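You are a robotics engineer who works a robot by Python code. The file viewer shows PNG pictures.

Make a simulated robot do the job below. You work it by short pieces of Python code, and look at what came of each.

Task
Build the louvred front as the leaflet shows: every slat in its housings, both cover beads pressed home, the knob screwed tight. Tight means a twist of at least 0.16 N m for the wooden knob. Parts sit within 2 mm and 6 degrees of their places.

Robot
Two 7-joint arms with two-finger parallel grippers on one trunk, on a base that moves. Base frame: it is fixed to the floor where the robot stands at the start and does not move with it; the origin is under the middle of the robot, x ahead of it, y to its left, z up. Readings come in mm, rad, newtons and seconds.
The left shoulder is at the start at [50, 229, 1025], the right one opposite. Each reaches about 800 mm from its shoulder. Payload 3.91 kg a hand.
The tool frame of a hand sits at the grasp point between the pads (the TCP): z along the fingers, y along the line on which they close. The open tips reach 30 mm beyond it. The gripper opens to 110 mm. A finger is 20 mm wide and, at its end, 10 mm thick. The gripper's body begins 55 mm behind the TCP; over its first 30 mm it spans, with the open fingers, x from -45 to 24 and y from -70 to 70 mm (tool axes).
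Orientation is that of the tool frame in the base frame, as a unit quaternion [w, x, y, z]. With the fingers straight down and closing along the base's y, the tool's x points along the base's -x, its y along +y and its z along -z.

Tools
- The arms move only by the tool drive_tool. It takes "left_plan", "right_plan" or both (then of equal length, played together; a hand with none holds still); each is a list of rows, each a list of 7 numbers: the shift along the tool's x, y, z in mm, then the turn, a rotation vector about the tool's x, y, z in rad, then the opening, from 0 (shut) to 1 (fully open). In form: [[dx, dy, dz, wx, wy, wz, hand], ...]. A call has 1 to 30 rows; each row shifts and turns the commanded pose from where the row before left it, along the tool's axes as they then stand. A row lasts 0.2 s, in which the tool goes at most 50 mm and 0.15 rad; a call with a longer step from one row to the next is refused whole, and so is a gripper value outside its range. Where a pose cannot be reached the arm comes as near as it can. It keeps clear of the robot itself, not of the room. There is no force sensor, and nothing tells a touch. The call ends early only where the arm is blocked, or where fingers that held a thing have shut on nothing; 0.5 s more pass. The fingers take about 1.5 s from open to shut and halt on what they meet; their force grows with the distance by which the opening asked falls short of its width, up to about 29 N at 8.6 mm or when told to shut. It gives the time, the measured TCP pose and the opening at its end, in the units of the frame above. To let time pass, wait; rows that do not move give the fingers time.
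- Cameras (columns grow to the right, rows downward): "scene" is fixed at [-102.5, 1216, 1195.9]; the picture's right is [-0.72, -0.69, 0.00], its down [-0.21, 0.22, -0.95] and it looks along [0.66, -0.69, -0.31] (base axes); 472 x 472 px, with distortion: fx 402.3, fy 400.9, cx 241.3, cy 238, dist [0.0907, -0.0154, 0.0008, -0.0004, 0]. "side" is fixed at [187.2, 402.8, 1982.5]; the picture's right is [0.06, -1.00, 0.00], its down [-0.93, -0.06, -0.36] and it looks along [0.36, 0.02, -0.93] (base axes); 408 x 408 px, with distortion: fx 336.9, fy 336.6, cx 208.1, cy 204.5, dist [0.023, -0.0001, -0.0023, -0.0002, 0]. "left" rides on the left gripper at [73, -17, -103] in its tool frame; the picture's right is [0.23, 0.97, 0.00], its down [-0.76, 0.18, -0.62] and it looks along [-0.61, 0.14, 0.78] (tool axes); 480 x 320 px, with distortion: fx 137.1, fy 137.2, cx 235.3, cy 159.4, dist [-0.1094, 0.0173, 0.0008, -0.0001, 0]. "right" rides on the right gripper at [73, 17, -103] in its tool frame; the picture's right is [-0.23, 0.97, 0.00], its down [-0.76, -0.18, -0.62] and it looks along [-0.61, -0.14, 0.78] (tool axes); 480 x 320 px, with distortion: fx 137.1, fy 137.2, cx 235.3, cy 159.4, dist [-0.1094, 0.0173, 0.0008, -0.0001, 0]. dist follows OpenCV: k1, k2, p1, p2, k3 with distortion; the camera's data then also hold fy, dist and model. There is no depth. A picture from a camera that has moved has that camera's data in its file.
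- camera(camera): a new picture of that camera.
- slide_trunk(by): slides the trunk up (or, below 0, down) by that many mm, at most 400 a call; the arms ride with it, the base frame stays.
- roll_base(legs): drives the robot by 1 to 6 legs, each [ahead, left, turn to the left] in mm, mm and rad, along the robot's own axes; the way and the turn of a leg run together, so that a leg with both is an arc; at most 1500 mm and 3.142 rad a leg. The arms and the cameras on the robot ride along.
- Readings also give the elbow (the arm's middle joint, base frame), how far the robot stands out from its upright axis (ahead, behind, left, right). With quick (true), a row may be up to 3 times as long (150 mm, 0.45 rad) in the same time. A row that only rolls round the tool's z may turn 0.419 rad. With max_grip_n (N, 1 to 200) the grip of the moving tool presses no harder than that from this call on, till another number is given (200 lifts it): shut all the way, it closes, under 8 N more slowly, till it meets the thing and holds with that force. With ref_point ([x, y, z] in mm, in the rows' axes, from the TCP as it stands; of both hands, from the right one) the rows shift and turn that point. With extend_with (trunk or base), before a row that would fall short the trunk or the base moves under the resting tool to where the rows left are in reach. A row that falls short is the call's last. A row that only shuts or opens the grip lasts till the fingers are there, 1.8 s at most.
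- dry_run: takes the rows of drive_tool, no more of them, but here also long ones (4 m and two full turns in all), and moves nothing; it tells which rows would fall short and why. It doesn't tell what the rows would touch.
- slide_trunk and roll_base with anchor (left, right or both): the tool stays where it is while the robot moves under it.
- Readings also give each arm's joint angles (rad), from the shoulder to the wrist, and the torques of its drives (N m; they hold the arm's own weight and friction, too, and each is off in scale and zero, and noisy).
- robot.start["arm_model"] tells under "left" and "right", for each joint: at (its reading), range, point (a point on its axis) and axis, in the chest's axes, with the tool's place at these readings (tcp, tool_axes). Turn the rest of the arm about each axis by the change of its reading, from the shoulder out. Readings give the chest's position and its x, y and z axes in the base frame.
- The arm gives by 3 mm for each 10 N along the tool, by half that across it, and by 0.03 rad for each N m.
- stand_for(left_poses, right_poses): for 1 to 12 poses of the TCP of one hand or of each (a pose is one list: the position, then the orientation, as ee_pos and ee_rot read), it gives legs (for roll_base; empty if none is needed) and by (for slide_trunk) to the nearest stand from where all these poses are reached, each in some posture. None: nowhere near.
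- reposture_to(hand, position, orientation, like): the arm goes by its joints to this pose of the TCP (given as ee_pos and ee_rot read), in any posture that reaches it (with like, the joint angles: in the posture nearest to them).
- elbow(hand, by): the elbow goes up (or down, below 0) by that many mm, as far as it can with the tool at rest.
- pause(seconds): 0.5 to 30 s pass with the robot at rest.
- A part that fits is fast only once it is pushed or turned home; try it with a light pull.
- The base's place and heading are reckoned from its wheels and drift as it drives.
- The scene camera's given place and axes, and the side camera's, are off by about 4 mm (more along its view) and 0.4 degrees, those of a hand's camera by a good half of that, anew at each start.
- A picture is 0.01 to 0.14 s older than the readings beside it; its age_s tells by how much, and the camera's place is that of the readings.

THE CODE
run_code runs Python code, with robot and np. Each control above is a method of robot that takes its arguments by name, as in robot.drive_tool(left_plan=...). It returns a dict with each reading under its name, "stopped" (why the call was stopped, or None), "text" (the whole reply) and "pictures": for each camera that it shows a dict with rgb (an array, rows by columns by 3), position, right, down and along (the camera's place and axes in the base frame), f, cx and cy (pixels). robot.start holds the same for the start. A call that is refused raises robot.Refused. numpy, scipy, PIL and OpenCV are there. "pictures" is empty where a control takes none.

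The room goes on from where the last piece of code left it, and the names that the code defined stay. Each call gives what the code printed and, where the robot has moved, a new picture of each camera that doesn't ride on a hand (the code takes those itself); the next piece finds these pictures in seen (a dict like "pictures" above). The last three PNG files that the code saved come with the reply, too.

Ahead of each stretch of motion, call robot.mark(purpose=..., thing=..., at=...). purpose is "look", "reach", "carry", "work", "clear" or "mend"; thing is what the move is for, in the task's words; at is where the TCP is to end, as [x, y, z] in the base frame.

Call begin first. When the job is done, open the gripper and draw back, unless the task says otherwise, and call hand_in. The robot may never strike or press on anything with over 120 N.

Request:
begin()

```text
The code runs in /workdir/runs/start0.
time: 0.0
left_ee_pos: [310.0, 277.5, 1078.2]
left_ee_rot: [0.0, -0.001, 1.0, 0.0]
left_width: 109.9
left_joint angles: [-0.061, 2.248, 0.607, 2.016, -0.742, 1.658, -2.419]
left_joint torques: [5.88, 5.84, 3.92, -3.6, 0.04, -0.01, -0.04]
left_elbow: [80.3, 463.7, 1225.9]
right_ee_pos: [350.9, -23.5, 1131.3]
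right_ee_rot: [0.0, 0.0, 1.0, 0.0]
right_width: 110.0
right_joint angles: [2.1, 0.253, -1.239, 1.52, -1.028, 2.011, -1.662]
right_joint torques: [16.3, 1.23, 7.39, -2.38, 0.04, -0.02, -0.09]
right_elbow: [308.3, -287.8, 1182.3]
trunk travel left (down, up): [-245.0, 258.0]
robot x, y, heading: [-2.5, -1.3, -0.002]
stands out: [397.0, 295.0, 538.0, 354.0]
chest position: [0.6, -0.4, 1024.4]
chest axes: [[1.0, 0.0, 0.0], [0.0, 1.0, 0.0], [0.0, 0.0, 1.0]]
at 0 s; pictures: scene, side
```

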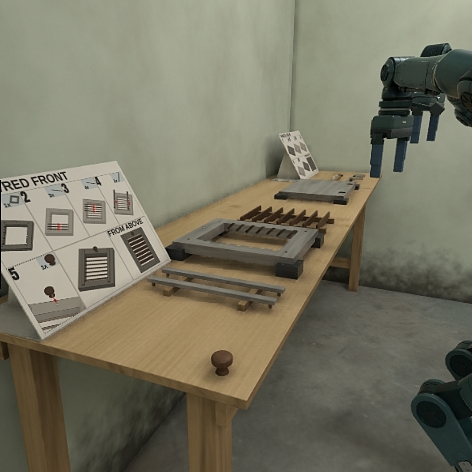

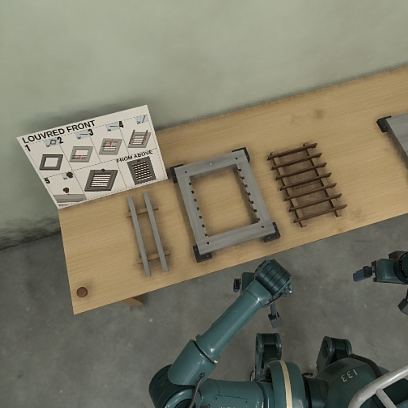

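```python
import cv2, json
from PIL import Image
s=robot.start
print(s.keys())
print(s['text'])
print(json.dumps(s['arm_model'],default=lambda o:np.asarray(o).tolist()))
P=s['pictures']
for k in P: print(k,{a:b for a,b in P[k].items() if a!='rgb'})
def crop(img,box,sc,name):
    im=Image.fromarray(np.asarray(img).astype(np.uint8)).crop(box)
    im=im.resize((int(im.width*sc),int(im.height*sc)),Image.BICUBIC); im.save(name)
crop(P['scene']['rgb'],(0,150,180,345),6,'a.png')
crop(P['side']['rgb'],(10,95,180,215),7,'b.png')
crop(P['side']['rgb'],(110,130,360,290),5,'c.png')
```

```text
dict_keys(['stopped', 'text', 'time', 'left_ee_pos', 'left_ee_rot', 'left_width', 'left_joint angles', 'left_joint torques', 'left_elbow', 'right_ee_pos', 'right_ee_rot', 'right_width', 'right_joint angles', 'right_joint torques', 'right_elbow', 'trunk travel left (down, up)', 'robot x, y, heading', 'stands out', 'chest position', 'chest axes', 'pictures', 'arm_model'])
time: 0.0
left_ee_pos: [310.0, 277.5, 1078.2]
left_ee_rot: [0.0, -0.001, 1.0, 0.0]
left_width: 109.9
left_joint angles: [-0.061, 2.248, 0.607, 2.016, -0.742, 1.658, -2.419]
left_joint torques: [5.88, 5.84, 3.92, -3.6, 0.04, -0.01, -0.04]
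left_elbow: [80.3, 463.7, 1225.9]
right_ee_pos: [350.9, -23.5, 1131.3]
right_ee_rot: [0.0, 0.0, 1.0, 0.0]
right_width: 110.0
right_joint angles: [2.1, 0.253, -1.239, 1.52, -1.028, 2.011, -1.662]
right_joint torques: [16.3, 1.23, 7.39, -2.38, 0.04, -0.02, -0.09]
right_elbow: [308.3, -287.8, 1182.3]
trunk travel left (down, up): [-245.0, 258.0]
robot x, y, heading: [-2.5, -1.3, -0.002]
stands out: [397.0, 295.0, 538.0, 354.0]
chest position: [0.6, -0.4, 1024.4]
chest axes: [[1.0, 0.0, 0.0], [0.0, 1.0, 0.0], [0.0, 0.0, 1.0]]
{"left": {"at": [-0.06039, 2.24729, 0.60737, 2.01533, -0.74264, 1.65789, -2.41955], "range": [[-1.15192, 2.96706], [-0.40143, 2.56563], [-2.56563, 2.56563], [0.03491, 2.51327], [-2.86234, 2.86234], [-2.00713, 2.00713], [-3.00197, 3.00197]], "point": [[50.0, 164.6, 0.0], [50.0, 229.0, 0.0], [53.5, 301.5, 58.1], [78.6, 463.6, 201.6], [158.4, 411.4, 224.7], [311.0, 277.2, 242.6], [311.0, 277.2, 187.6]], "axis": [[0.0, -1.0, 0.0], [0.9982, 0.0, -0.0603], [-0.0378, -0.7797, -0.625], [0.531, 0.5142, -0.6735], [-0.748, 0.6579, -0.0875], [0.6605, 0.7509, 0.0001], [-0.0004, 0.0002, 1.0]], "slides": [false, false, false, false, false, false, false], "tcp": [311.1, 277.2, 52.6], "tool_axes": [[-1.0, -0.0007, -0.0004], [-0.0007, 1.0, -0.0002], [0.0004, -0.0002, -1.0]]}, "right": {"at": [2.09928, 0.2536, -1.23849, 1.51931, -1.0287, 2.00992, -1.66225], "range": [[-1.15192, 2.96706], [-0.40143, 2.56563], [-2.56563, 2.56563], [0.03491, 2.51327], [-2.86234, 2.86234], [-2.00713, 2.00713], [-3.00197, 3.00197]], "point": [[50.0, -164.6, 0.0], [50.0, -229.0, 0.0], [127.7, -252.3, 45.4], [309.9, -288.5, 159.4], [334.6, -207.9, 209.6], [351.5, -24.1, 296.5], [351.6, -24.1, 241.5]], "axis": [[0.0, -1.0, 0.0], [0.5043, 0.0, -0.8635], [0.8359, -0.2508, 0.4882], [-0.5474, -0.3158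, 0.775], [0.0832, 0.9009, 0.4259], [-0.9958, 0.092, -0.0001], [0.0002, 0.0008, -1.0]], "slides": [false, false, false, false, false, false, false], "tcp": [351.6, -24.0, 106.5], "tool_axes": [[-1.0, 0.0006, -0.0002], [0.0006, 1.0, 0.0008], [0.0002, 0.0008, -1.0]]}}
scene {'position': array([-102.5, 1216. , 1195.9]), 'right': array([-0.7247, -0.6891,  0.    ]), 'down': array([-0.2114,  0.2223, -0.9518]), 'along': array([ 0.6559, -0.6898, -0.3067]), 'f': 402.3, 'cx': 241.3, 'cy': 238.0, 'fy': 400.9, 'dist': array([ 0.0907, -0.0154,  0.0008, -0.0004,  0.    ]), 'model': 'radial', 'age_s': 0.072}
right {'position': array([ 277.7,   -6.5, 1234.2]), 'right': array([0.2282, 0.9736, 0.001 ]), 'down': array([ 0.7613, -0.179 ,  0.6232]), 'along': array([ 0.6068, -0.1415, -0.7821]), 'f': 137.1, 'cx': 235.3, 'cy': 159.4, 'fy': 137.2, 'dist': array([-1.094e-01,  1.730e-02,  8.000e-04, -1.000e-04,  0.000e+00]), 'model': 'radial', 'age_s': 0.085}
left {'position': array([ 238.6,  259.7, 1179.8]), 'right': array([-2.277e-01,  9.737e-01, -9.000e-04]), 'down': array([0.7612, 0.1786, 0.6234]), 'along': array([ 0.6071,  0.1412, -0.7819]), 'f': 137.1, 'cx': 235.3, 'cy': 159.4, 'fy': 137.2, 'dist': array([-1.094e-01,  1.730e-02,  8.000e-04, -1.000e-04,  0.000e+00]), 'model': 'radial', 'age_s': 0.097}
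side {'position': array([ 187.2,  402.8, 1982.5]), 'right': array([ 0.0624, -0.9981,  0.    ]), 'down': array([-0.9293, -0.0581, -0.3648]), 'along': array([ 0.3641,  0.0228, -0.9311]), 'f': 336.9, 'cx': 208.1, 'cy': 204.5, 'fy': 336.6, 'dist': array([ 0.023 , -0.0001, -0.0023, -0.0002,  0.    ]), 'model': 'radial', 'age_s': 0.098}
at 0 s; pictures: a.png, b.png, c.png
```

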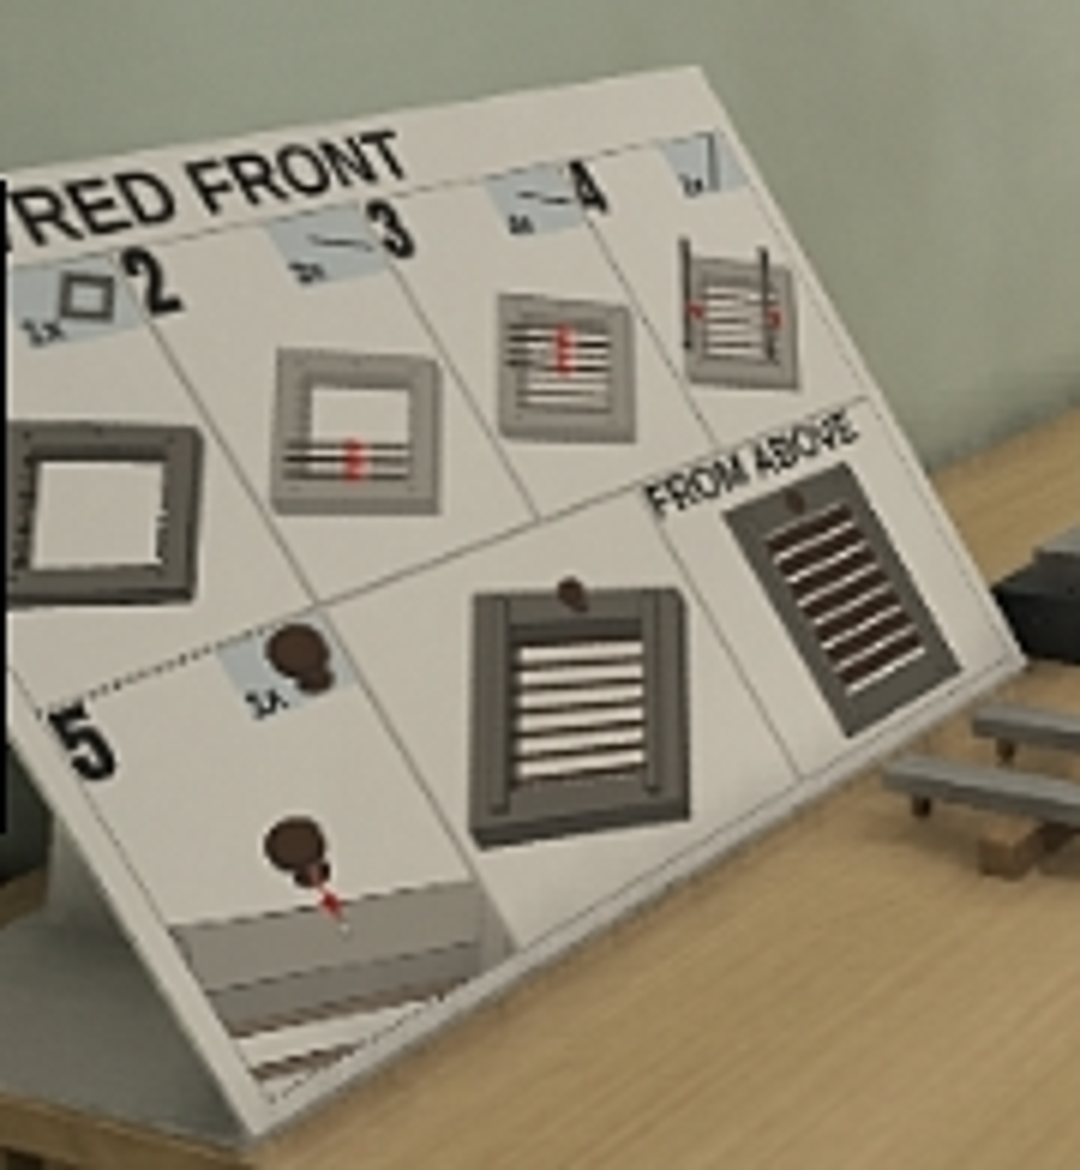

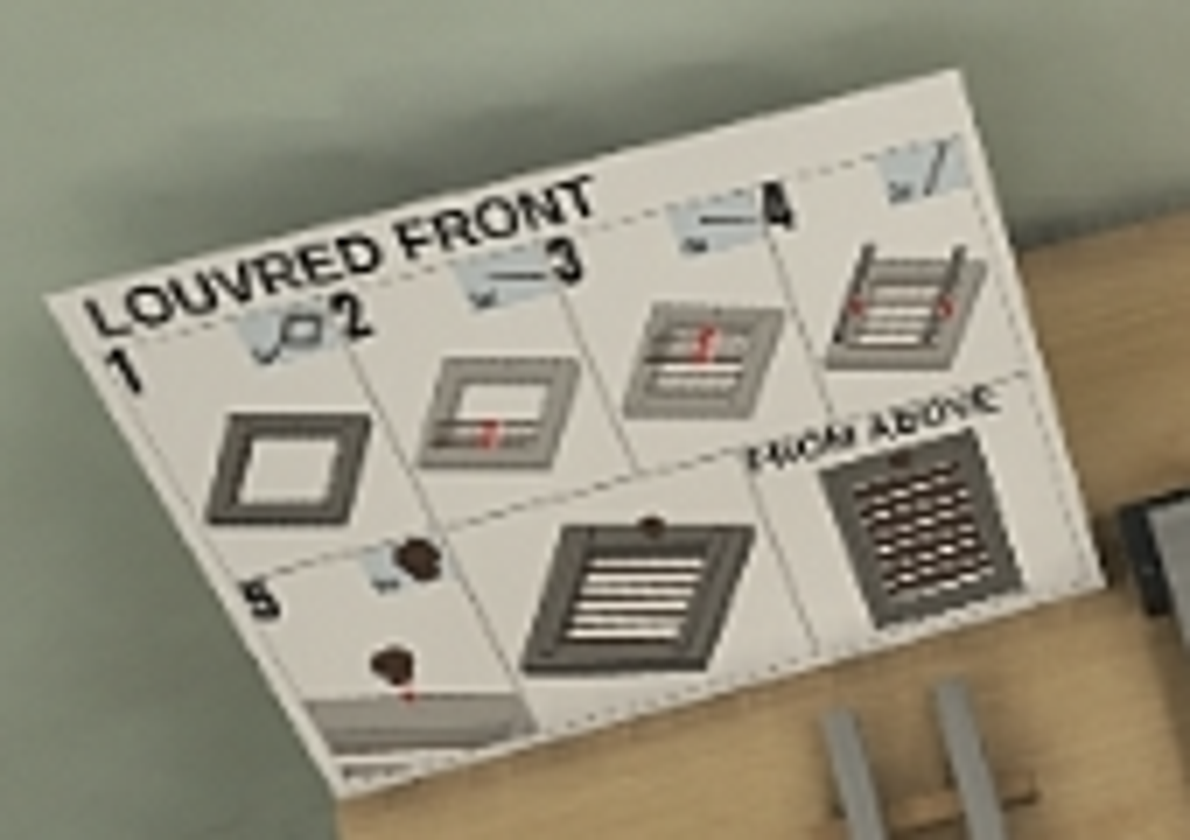

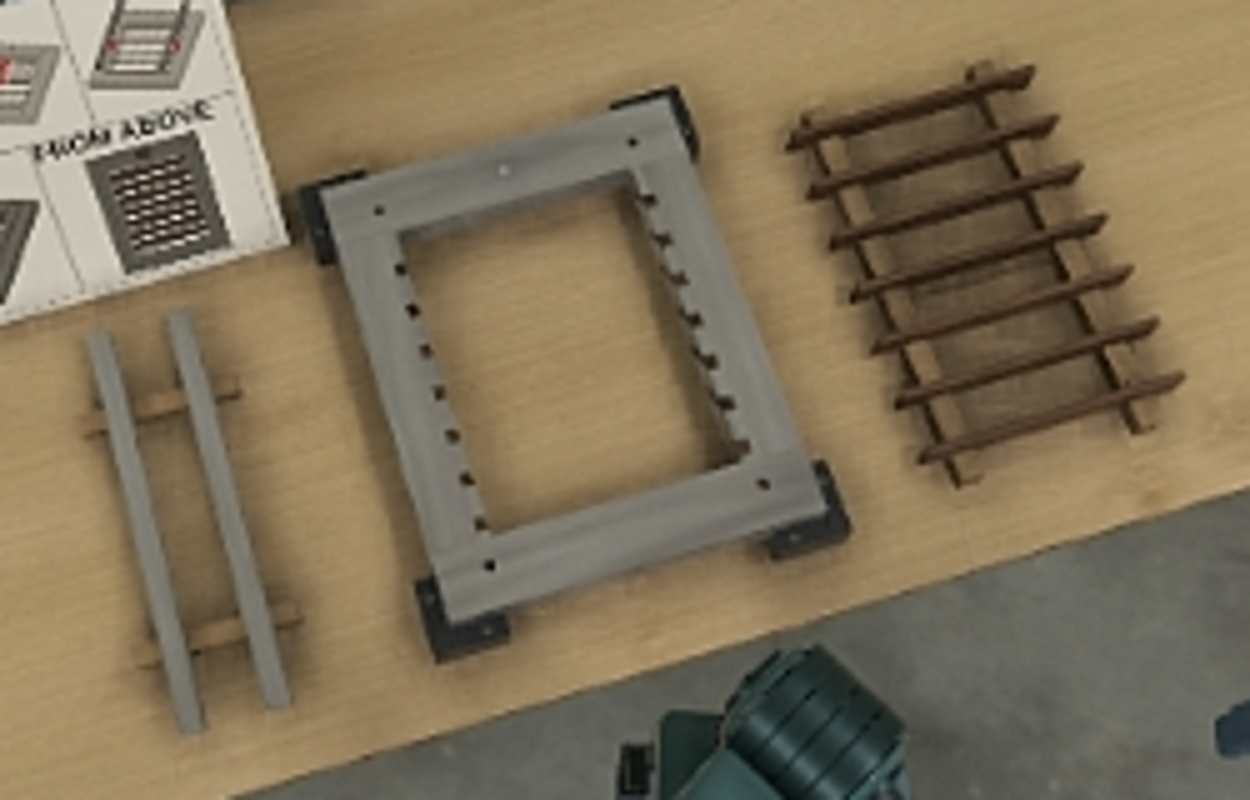

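```python
crop(P['scene']['rgb'],(135,190,355,325),6,'a.png')
crop(P['left']['rgb'],(0,0,480,320),3,'b.png')
crop(P['right']['rgb'],(0,0,480,320),3,'c.png')
```

```text
at 0 s; pictures: a.png, b.png, c.png
```

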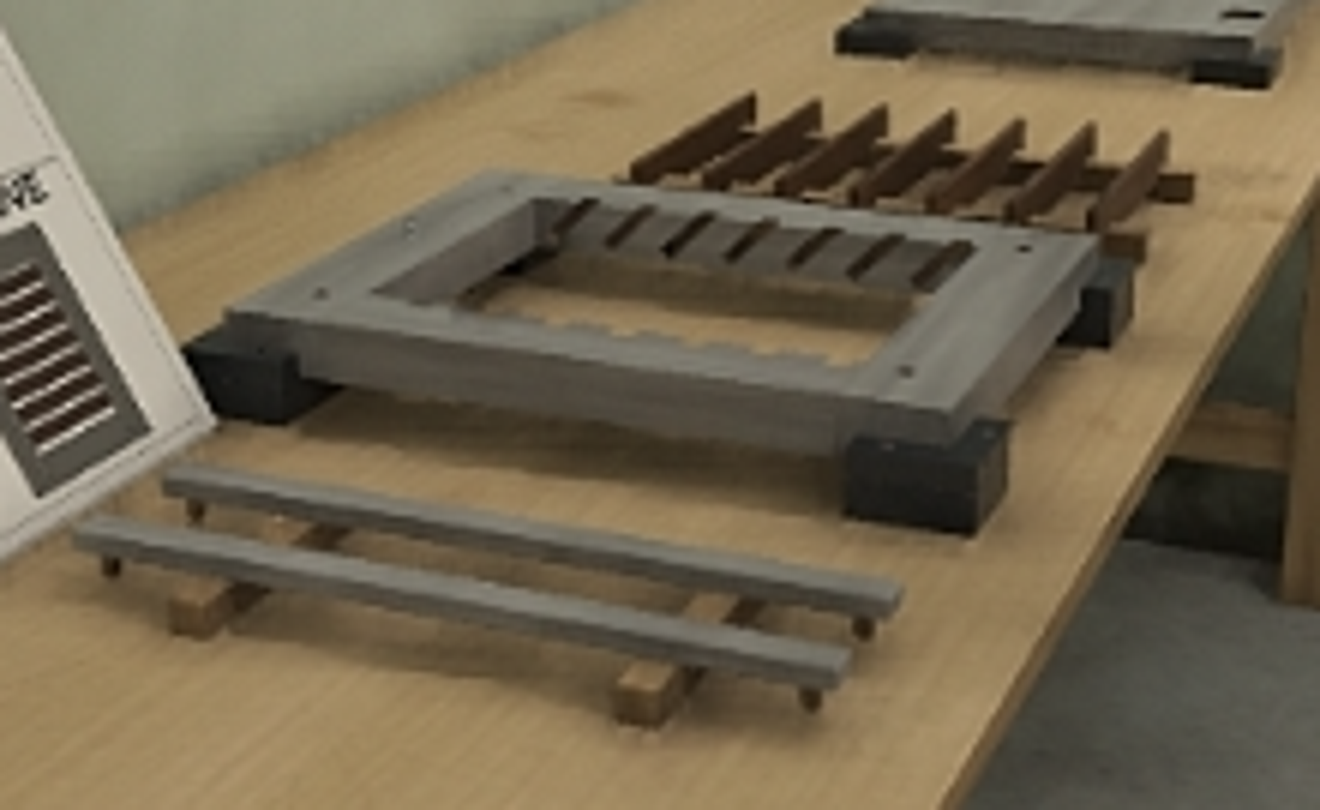

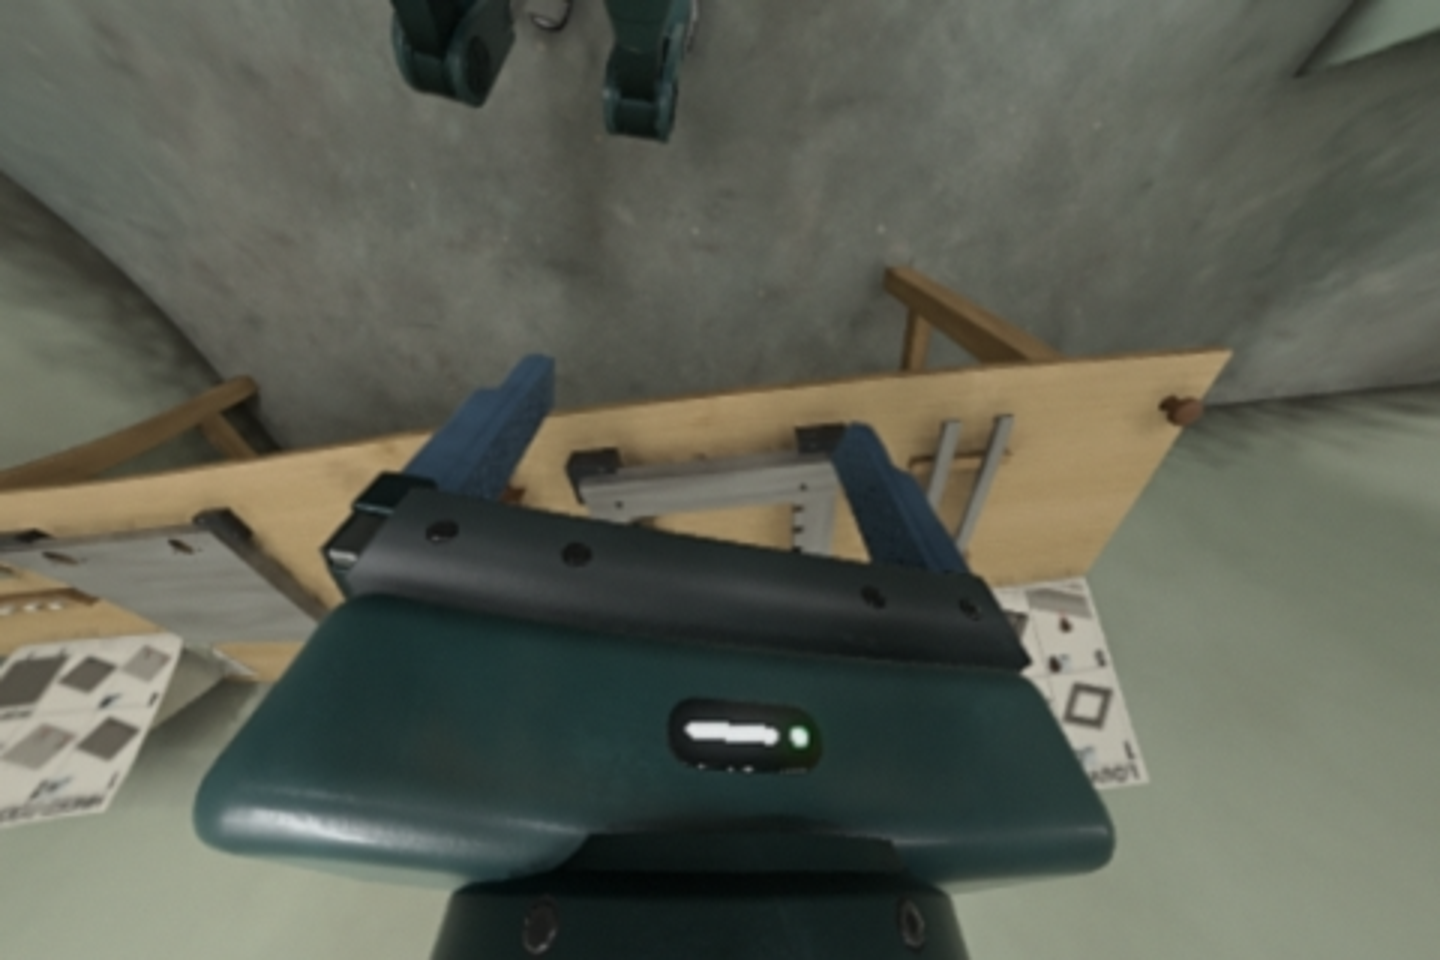

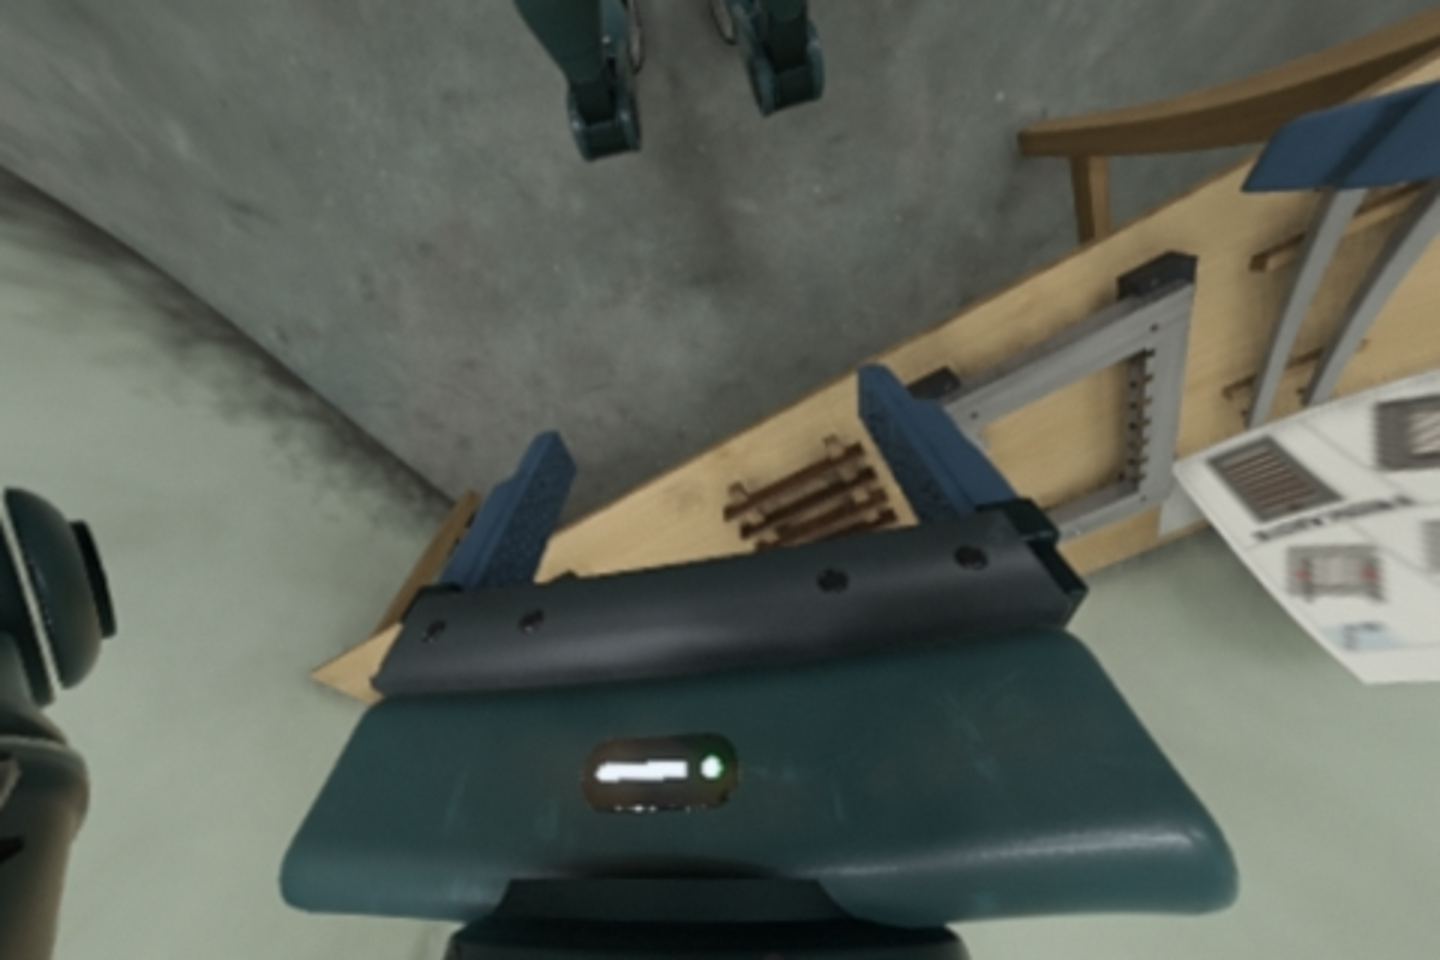

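```python
lib = r'''
import numpy as np, cv2
from PIL import Image, ImageDraw
from scipy.spatial.transform import Rotation as Rot
from scipy.optimize import least_squares
def KD(c): return np.array([[c['f'],0,c['cx']],[0,c.get('fy',c['f']),c['cy']],[0,0,1.]]), np.array(c['dist'],float)
def RC(c):
    M=np.array([c['right'],c['down'],c['along']],float)
    u,_,vt=np.linalg.svd(M); return u@vt
def proj(c,X):
    X=np.atleast_2d(np.array(X,float)); p=(X-c['position'])@RC(c).T
    x=p[:,0]/p[:,2]; y=p[:,1]/p[:,2]; k1,k2,p1,p2,k3=c['dist']; r2=x*x+y*y
    s=1+k1*r2+k2*r2*r2+k3*r2**3
    xd=x*s+2*p1*x*y+p2*(r2+2*x*x); yd=y*s+p1*(r2+2*y*y)+2*p2*x*y
    return np.stack([c['f']*xd+c['cx'],c.get('fy',c['f'])*yd+c['cy']],1)
def ray(c,uv):
    K,D=KD(c)
    n=cv2.undistortPointsIter(np.array(uv,float).reshape(-1,1,2),K,D,None,None,(3,100,1e-9)).reshape(2)
    d=RC(c).T@np.array([n[0],n[1],1.]); return d/np.linalg.norm(d)
def onz(c,uv,z):
    d=ray(c,uv); return c['position']+d*(z-c['position'][2])/d[2]
def tri(obs):
    A=np.zeros((3,3)); b=np.zeros(3)
    for c,uv in obs:
        d=ray(c,uv); M=np.eye(3)-np.outer(d,d); A+=M; b+=M@c['position']
    X=np.linalg.solve(A,b)
    return X,[np.round(proj(c,X)[0]-uv,2) for c,uv in obs]
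def view(c,box,sc,name,pts=None,lines=None,grid=10,gamma=1.0,gain=1.0):
    img=np.asarray(c['rgb'] if isinstance(c,dict) else c).astype(float)
    img=np.clip(255*(img/255*gain)**gamma,0,255).astype(np.uint8)
    im=Image.fromarray(img).crop(box); im=im.resize((int(im.width*sc),int(im.height*sc)),Image.BICUBIC)
    d=ImageDraw.Draw(im)
    T=lambda p:((p[0]+.5-box[0])*sc,(p[1]+.5-box[1])*sc)
    if grid:
        for u in range(-(-box[0]//grid)*grid,box[2],grid):
            x=T((u,0))[0]; d.line([(x,0),(x,8)],fill=(255,255,0)); d.text((x+2,8),str(u),fill=(255,255,0))
        for v in range(-(-box[1]//grid)*grid,box[3],grid):
            y=T((0,v))[1]; d.line([(0,y),(8,y)],fill=(255,255,0)); d.text((10,y-5),str(v),fill=(255,255,0))
    if lines is not None:
        for L in lines:
            L=np.array(L,float); Q=np.concatenate([np.linspace(L[i],L[i+1],16) for i in range(len(L)-1)])
            pc=(Q-c['position'])@RC(c).T
            ok=(pc[:,2]>1)&(np.hypot(pc[:,0],pc[:,1])<2.4*pc[:,2])
            q=proj(c,Q)
            for i in range(len(q)-1):
                if ok[i] and ok[i+1]: d.line([T(q[i]),T(q[i+1])],fill=(0,255,0))
    if pts is not None:
        for p in pts:
            p=np.array(p,float)
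            if len(p)==3: p=proj(c,p)[0]
            x,y=T(p); d.ellipse([x-2,y-2,x+2,y+2],outline=(255,0,0))
    if name: im.save(name)
    return im
def unz(box,sc,xy): return np.array([xy[0]/sc+box[0]-.5, xy[1]/sc+box[1]-.5])
def shot(cam,n=1):
    rs=[robot.camera(camera=cam) for _ in range(n)]
    c=dict(rs[-1]['pictures'][cam]); c['rgb']=np.mean([np.asarray(r['pictures'][cam]['rgb'],float) for r in rs],0)
    c['reply']={k:v for k,v in rs[-1].items() if k!='pictures'}
    return c
np.set_printoptions(precision=2,suppress=True,linewidth=160)
'''
open('lib.py','w').write(lib); exec(lib)
S0=shot('side',6); C0=shot('scene',6); L0=shot('left',4); R0=shot('right',4)
print(S0['reply'])
print(np.std(S0['rgb']-P['side']['rgb']))
view(S0,(160,140,290,270),9,'a.png')
view(C0,(160,205,330,285),8,'b.png')
view(S0,(255,135,355,235),11,'c.png')
```

```text
{'stopped': None, 'text': 'taken', 'taken': ''}
0.8335197771763154
at 0 s; pictures: a.png, b.png, c.png
```

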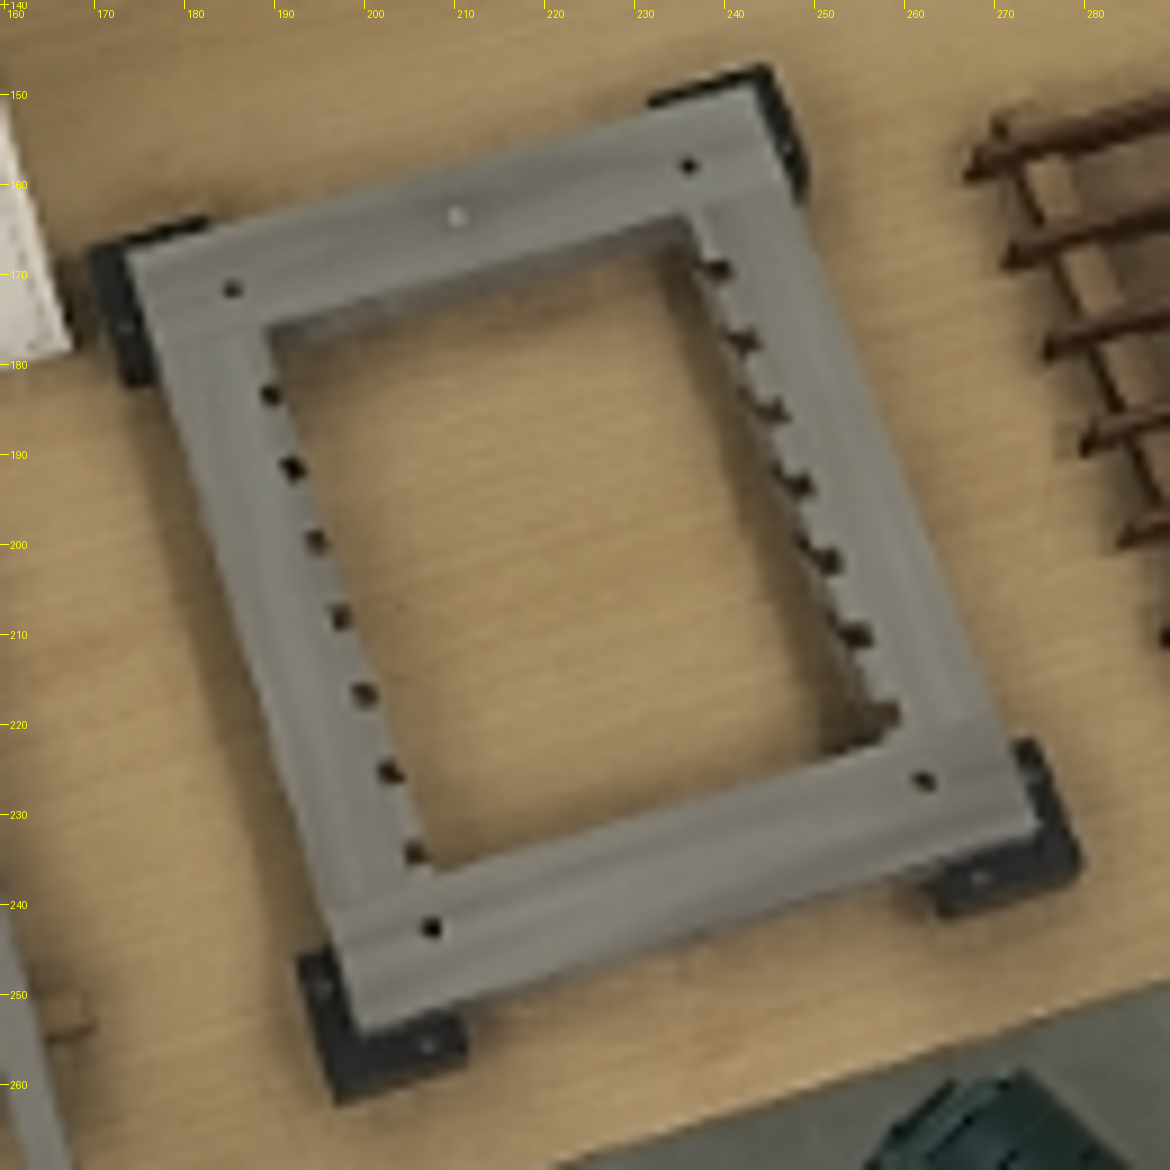

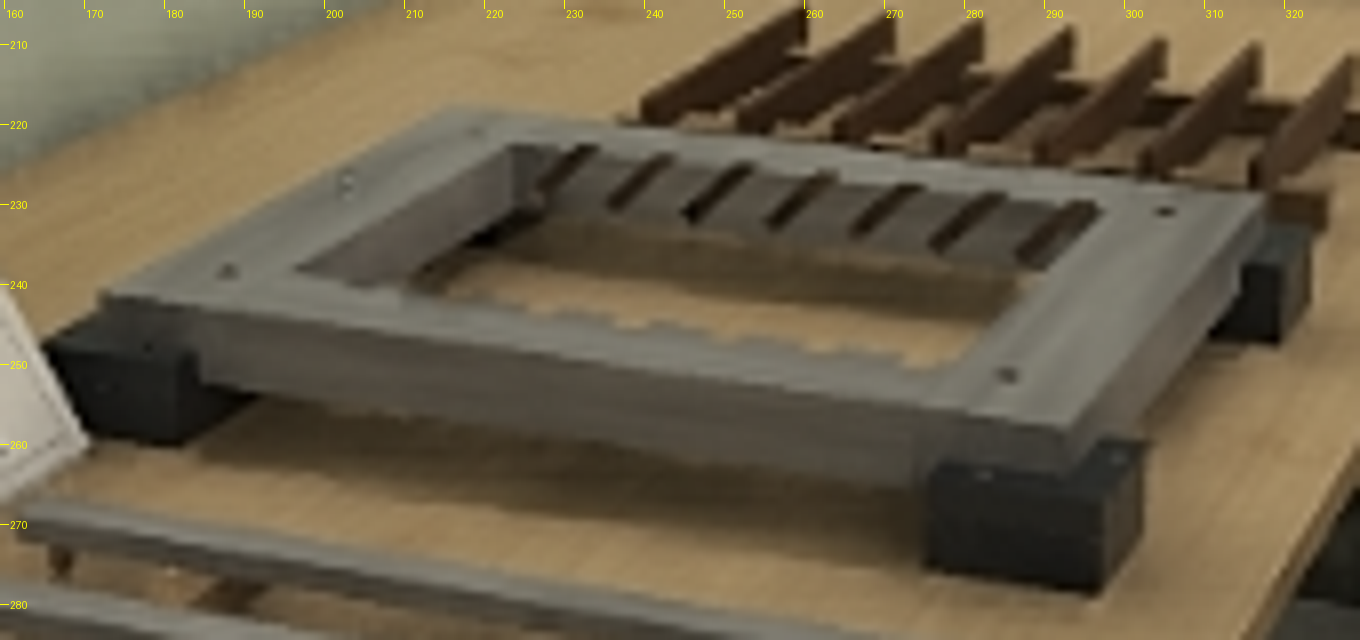

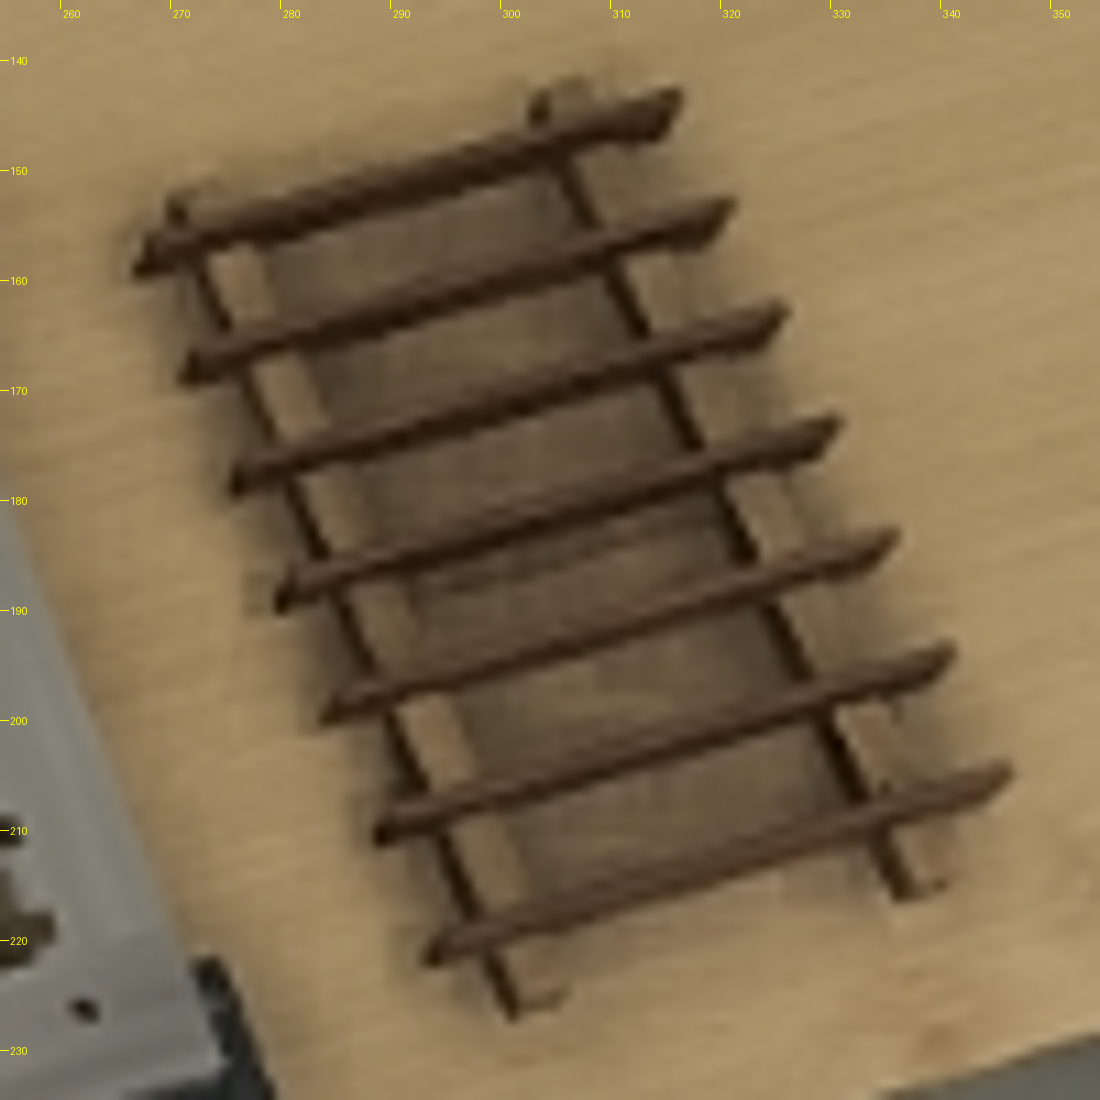

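```python
bs=(160,140,290,270); bc=(160,205,330,285)
s=lambda x,y:unz(bs,9,(x,y)); c=lambda x,y:unz(bc,8,(x,y))
F={'hFL':(s(233,290),c(228,271)),'hFR':(s(688,166),c(476,131)),'hNL':(s(432,928),c(1007,374)),'hNR':(s(924,781),c(1165,211)),
'knobhole':(s(457,215),c(347,184)),'cFL':(s(128,257),c(100,292)),'cFR':(s(752,84),c(452,104)),'cNL':(s(362,1030),c(1068,431)),'cNR':(s(1039,826),c(1268,195)),
'iFL':(s(266,328),c(294,268)),'iFR':(s(686,212),c(512,145)),}
for k,(a,b) in F.items():
    X,r=tri([(S0,a),(C0,b)]); print(k,X,r)
view(L0,(170,120,420,200),5.6,'a.png')
view(R0,(230,70,480,195),5.6,'b.png')
view(C0,(230,195,345,240),12,'c.png',gamma=.7)
```

```text
hFL [762.36 525.68 840.95] [array([-0.22, -0.31]), array([0.47, 0.19])]
hFR [833.   336.89 841.87] [array([-0.22, -0.34]), array([0.44, 0.17])]
hNL [491.3  424.38 842.69] [array([-0.13, -0.25]), array([0.36, 0.11])]
hNR [562.95 234.46 841.53] [array([-0.08, -0.16]), array([0.2 , 0.05])]
knobhole [801.64 434.09 845.82] [array([-0.3 , -0.44]), array([0.61, 0.24])]
cFL [775.47 571.59 840.84] [array([-0.31, -0.4 ]), array([0.63, 0.26])]
cFR [875.68 310.57 840.47] [array([-0.23, -0.34]), array([0.43, 0.17])]
cNL [449.66 448.34 840.55] [array([-0.06, -0.12]), array([0.18, 0.05])]
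cNR [547.09 189.37 841.45] [array([-0.06, -0.11]), array([0.14, 0.03])]
iFL [744.7  510.12 842.43] [array([-0.2 , -0.27]), array([0.41, 0.17])]
iFR [811.81 336.85 839.98] [array([-0.21, -0.33]), array([0.43, 0.16])]
at 0 s; pictures: a.png, b.png, c.png
```

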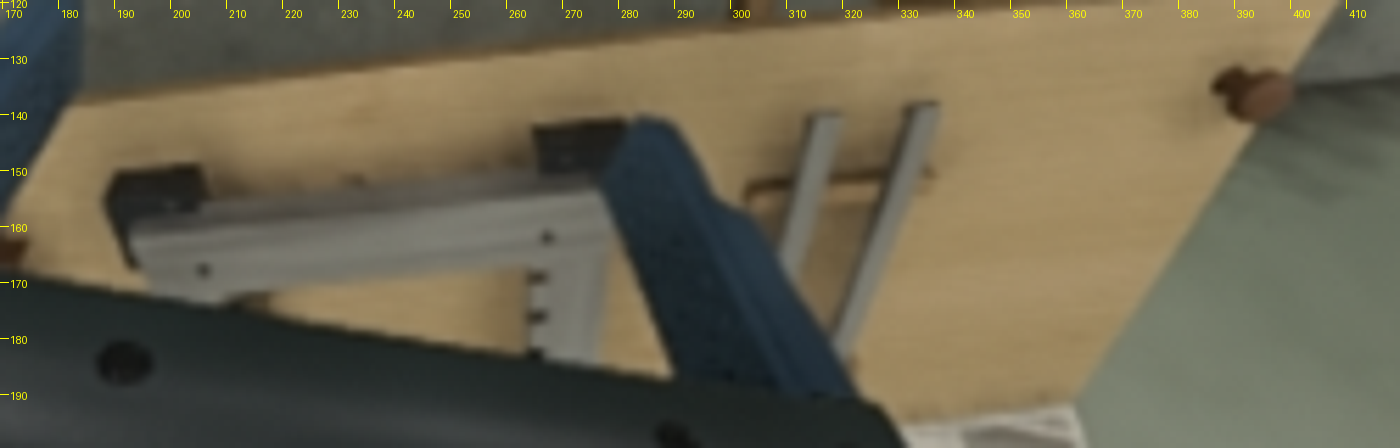

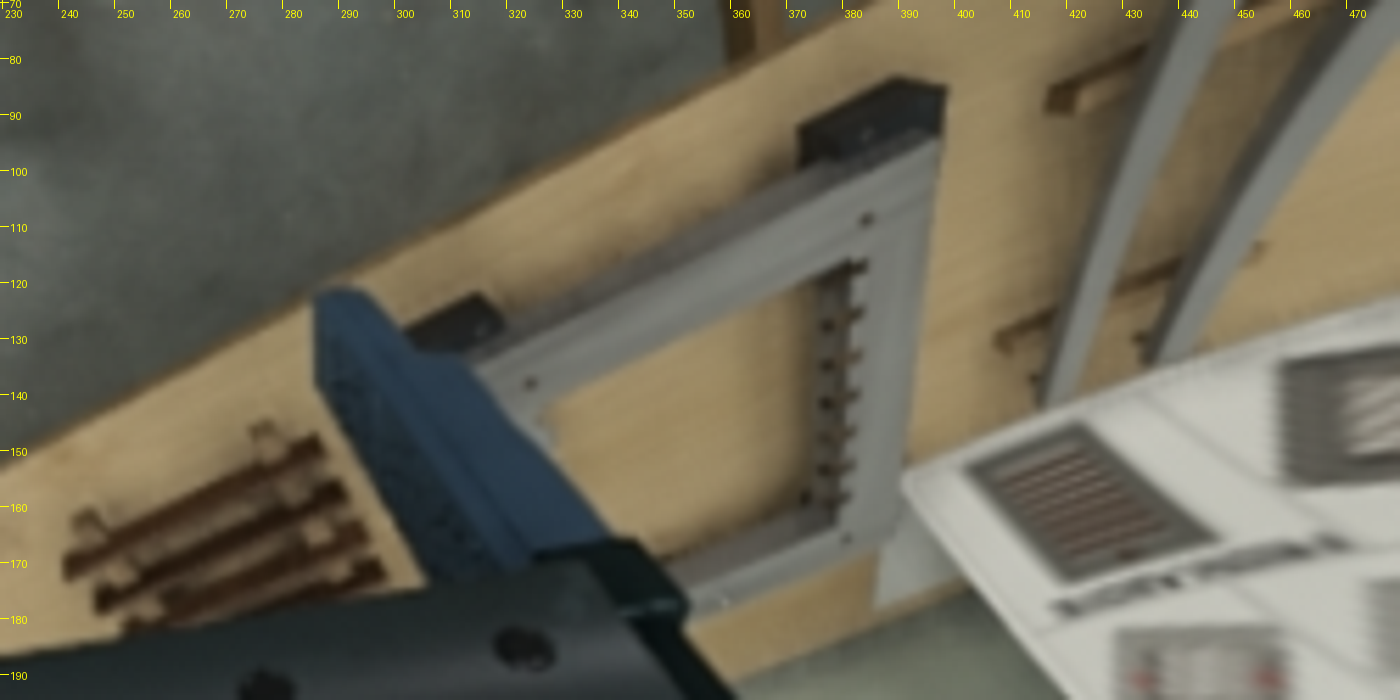

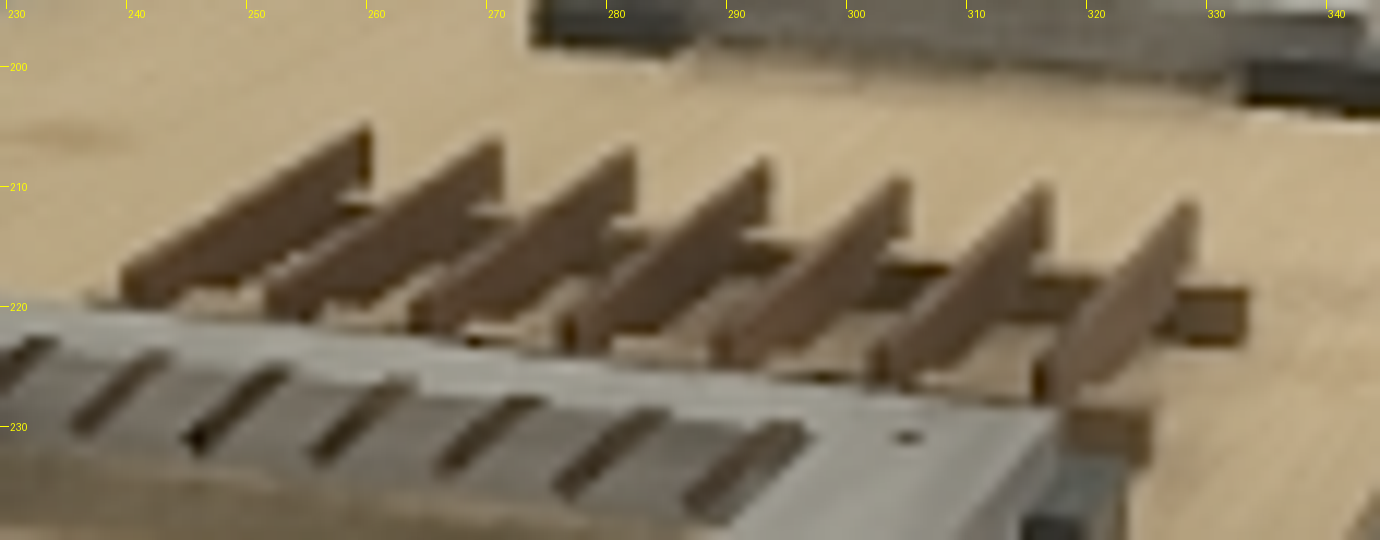

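```python
th=np.radians(20.6); O=np.array([662.4,380.3,841.5])
def FR(th): return np.array([[np.cos(th),-np.sin(th),0],[np.sin(th),np.cos(th),0],[0,0,1]])
toF=lambda X:(np.array(X)-O)@FR(th); toW=lambda p:np.array(p,float)@FR(th).T+O
b2=(255,135,355,235); b3=(230,195,345,240)
sl=[(147,240),(192,357),(238,470),(288,585),(333,697),(385,822),(436,940)]
sr=[(682,95),(735,203),(787,310),(843,421),(900,536),(957,650),(1013,768)]
cl=[(128,269),(271,288),(418,303),(567,316),(718,333),(878,347),(1042,362)]
cr=[(365,122),(495,136),(628,147),(765,157),(903,172),(1045,182),(1191,197)]
for i in range(7):
    A,r=tri([(S0,unz(b2,11,sl[i])),(C0,unz(b3,12,cl[i]))]);B,r2=tri([(S0,unz(b2,11,sr[i])),(C0,unz(b3,12,cr[i]))])
    print(toF(A),toF(B),np.linalg.norm(A-B))
print('housing tops')
for a,b in zip([(270,394),(293,467),(316,542),(340,617),(365,694),(390,772),(414,854)],[(719,268),(747,341),(774,411),(800,485),(829,561),(859,636),(888,714)]):
    print(toF(onz(S0,s(*a),841.5)),toF(onz(S0,s(*b),841.5)))
def onv(c,uv,v):
    d=ray(c,uv)@FR(th); p=toF(c['position']); return p+d*(v-p[1])/d[1]
for a,b in [((148,360),(80,430)),((268,374),(192,445)),((390,388),(320,458)),((515,402),(445,470)),((640,417),(563,490)),((778,430),(693,508))]:
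    A=onv(C0,unz(b3,12,a),-92.5);B=onv(C0,unz(b3,12,b),-92.5);print(A,B,np.degrees(np.arctan2(B[0]-A[0],A[2]-B[2])))
view(S0,(60,180,190,320),8,'a.png')
view(C0,(135,255,295,415),7,'b.png')
```

```text
[ 121.88 -225.49  -14.13] [ 121.51 -428.98  -13.31] 203.4972170913126
[  74.92 -224.29  -15.01] [  75.72 -429.5   -14.06] 205.21634798843507
[  28.97 -223.64  -14.49] [  30.21 -429.1   -13.36] 205.47075456138248
[ -16.59 -223.84  -13.67] [ -15.76 -429.19  -12.43] 205.35776934145272
[ -60.58 -223.22  -13.51] [ -61.18 -429.9   -13.34] 206.67478354143051
[-107.32 -222.59  -12.46] [-106.38 -429.66  -12.19] 207.0692585065494
[-152.04 -222.8   -11.6 ] [-151.54 -429.23  -12.48] 206.43729415956193
housing tops
[92.16 98.81  0.  ] [ 92.98 -97.95   0.  ]
[57.66 98.83  0.  ] [ 57.3  -98.05   0.  ]
[22.96 99.08  0.  ] [ 23.7 -98.2   0. ]
[-11.2   98.95   0.  ] [-10.86 -97.36   0.  ]
[-45.65  98.67   0.  ] [-45.95 -97.39   0.  ]
[-79.83  98.52   0.  ] [-80.07 -97.95   0.  ]
[-114.8    99.22    0.  ] [-114.62  -97.67    0.  ]
[ 60.73 -92.5   -0.05] [ 80.66 -92.5  -22.  ] 42.24825179773623
[ 26.26 -92.5   -0.07] [ 47.93 -92.5  -22.36] 44.204363168528815
[ -8.08 -92.5   -0.04] [ 11.27 -92.5  -21.61] 41.897751381904136
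[-42.54 -92.5    0.08] [-23.76 -92.5  -20.71] 42.087332051605834
[-76.28 -92.5   -0.07] [-56.2  -92.5  -22.24] 42.15737221216944
[-112.66  -92.5     0.71] [-91.19 -92.5  -22.8 ] 42.405998663431156
at 0 s; pictures: a.png, b.png
```

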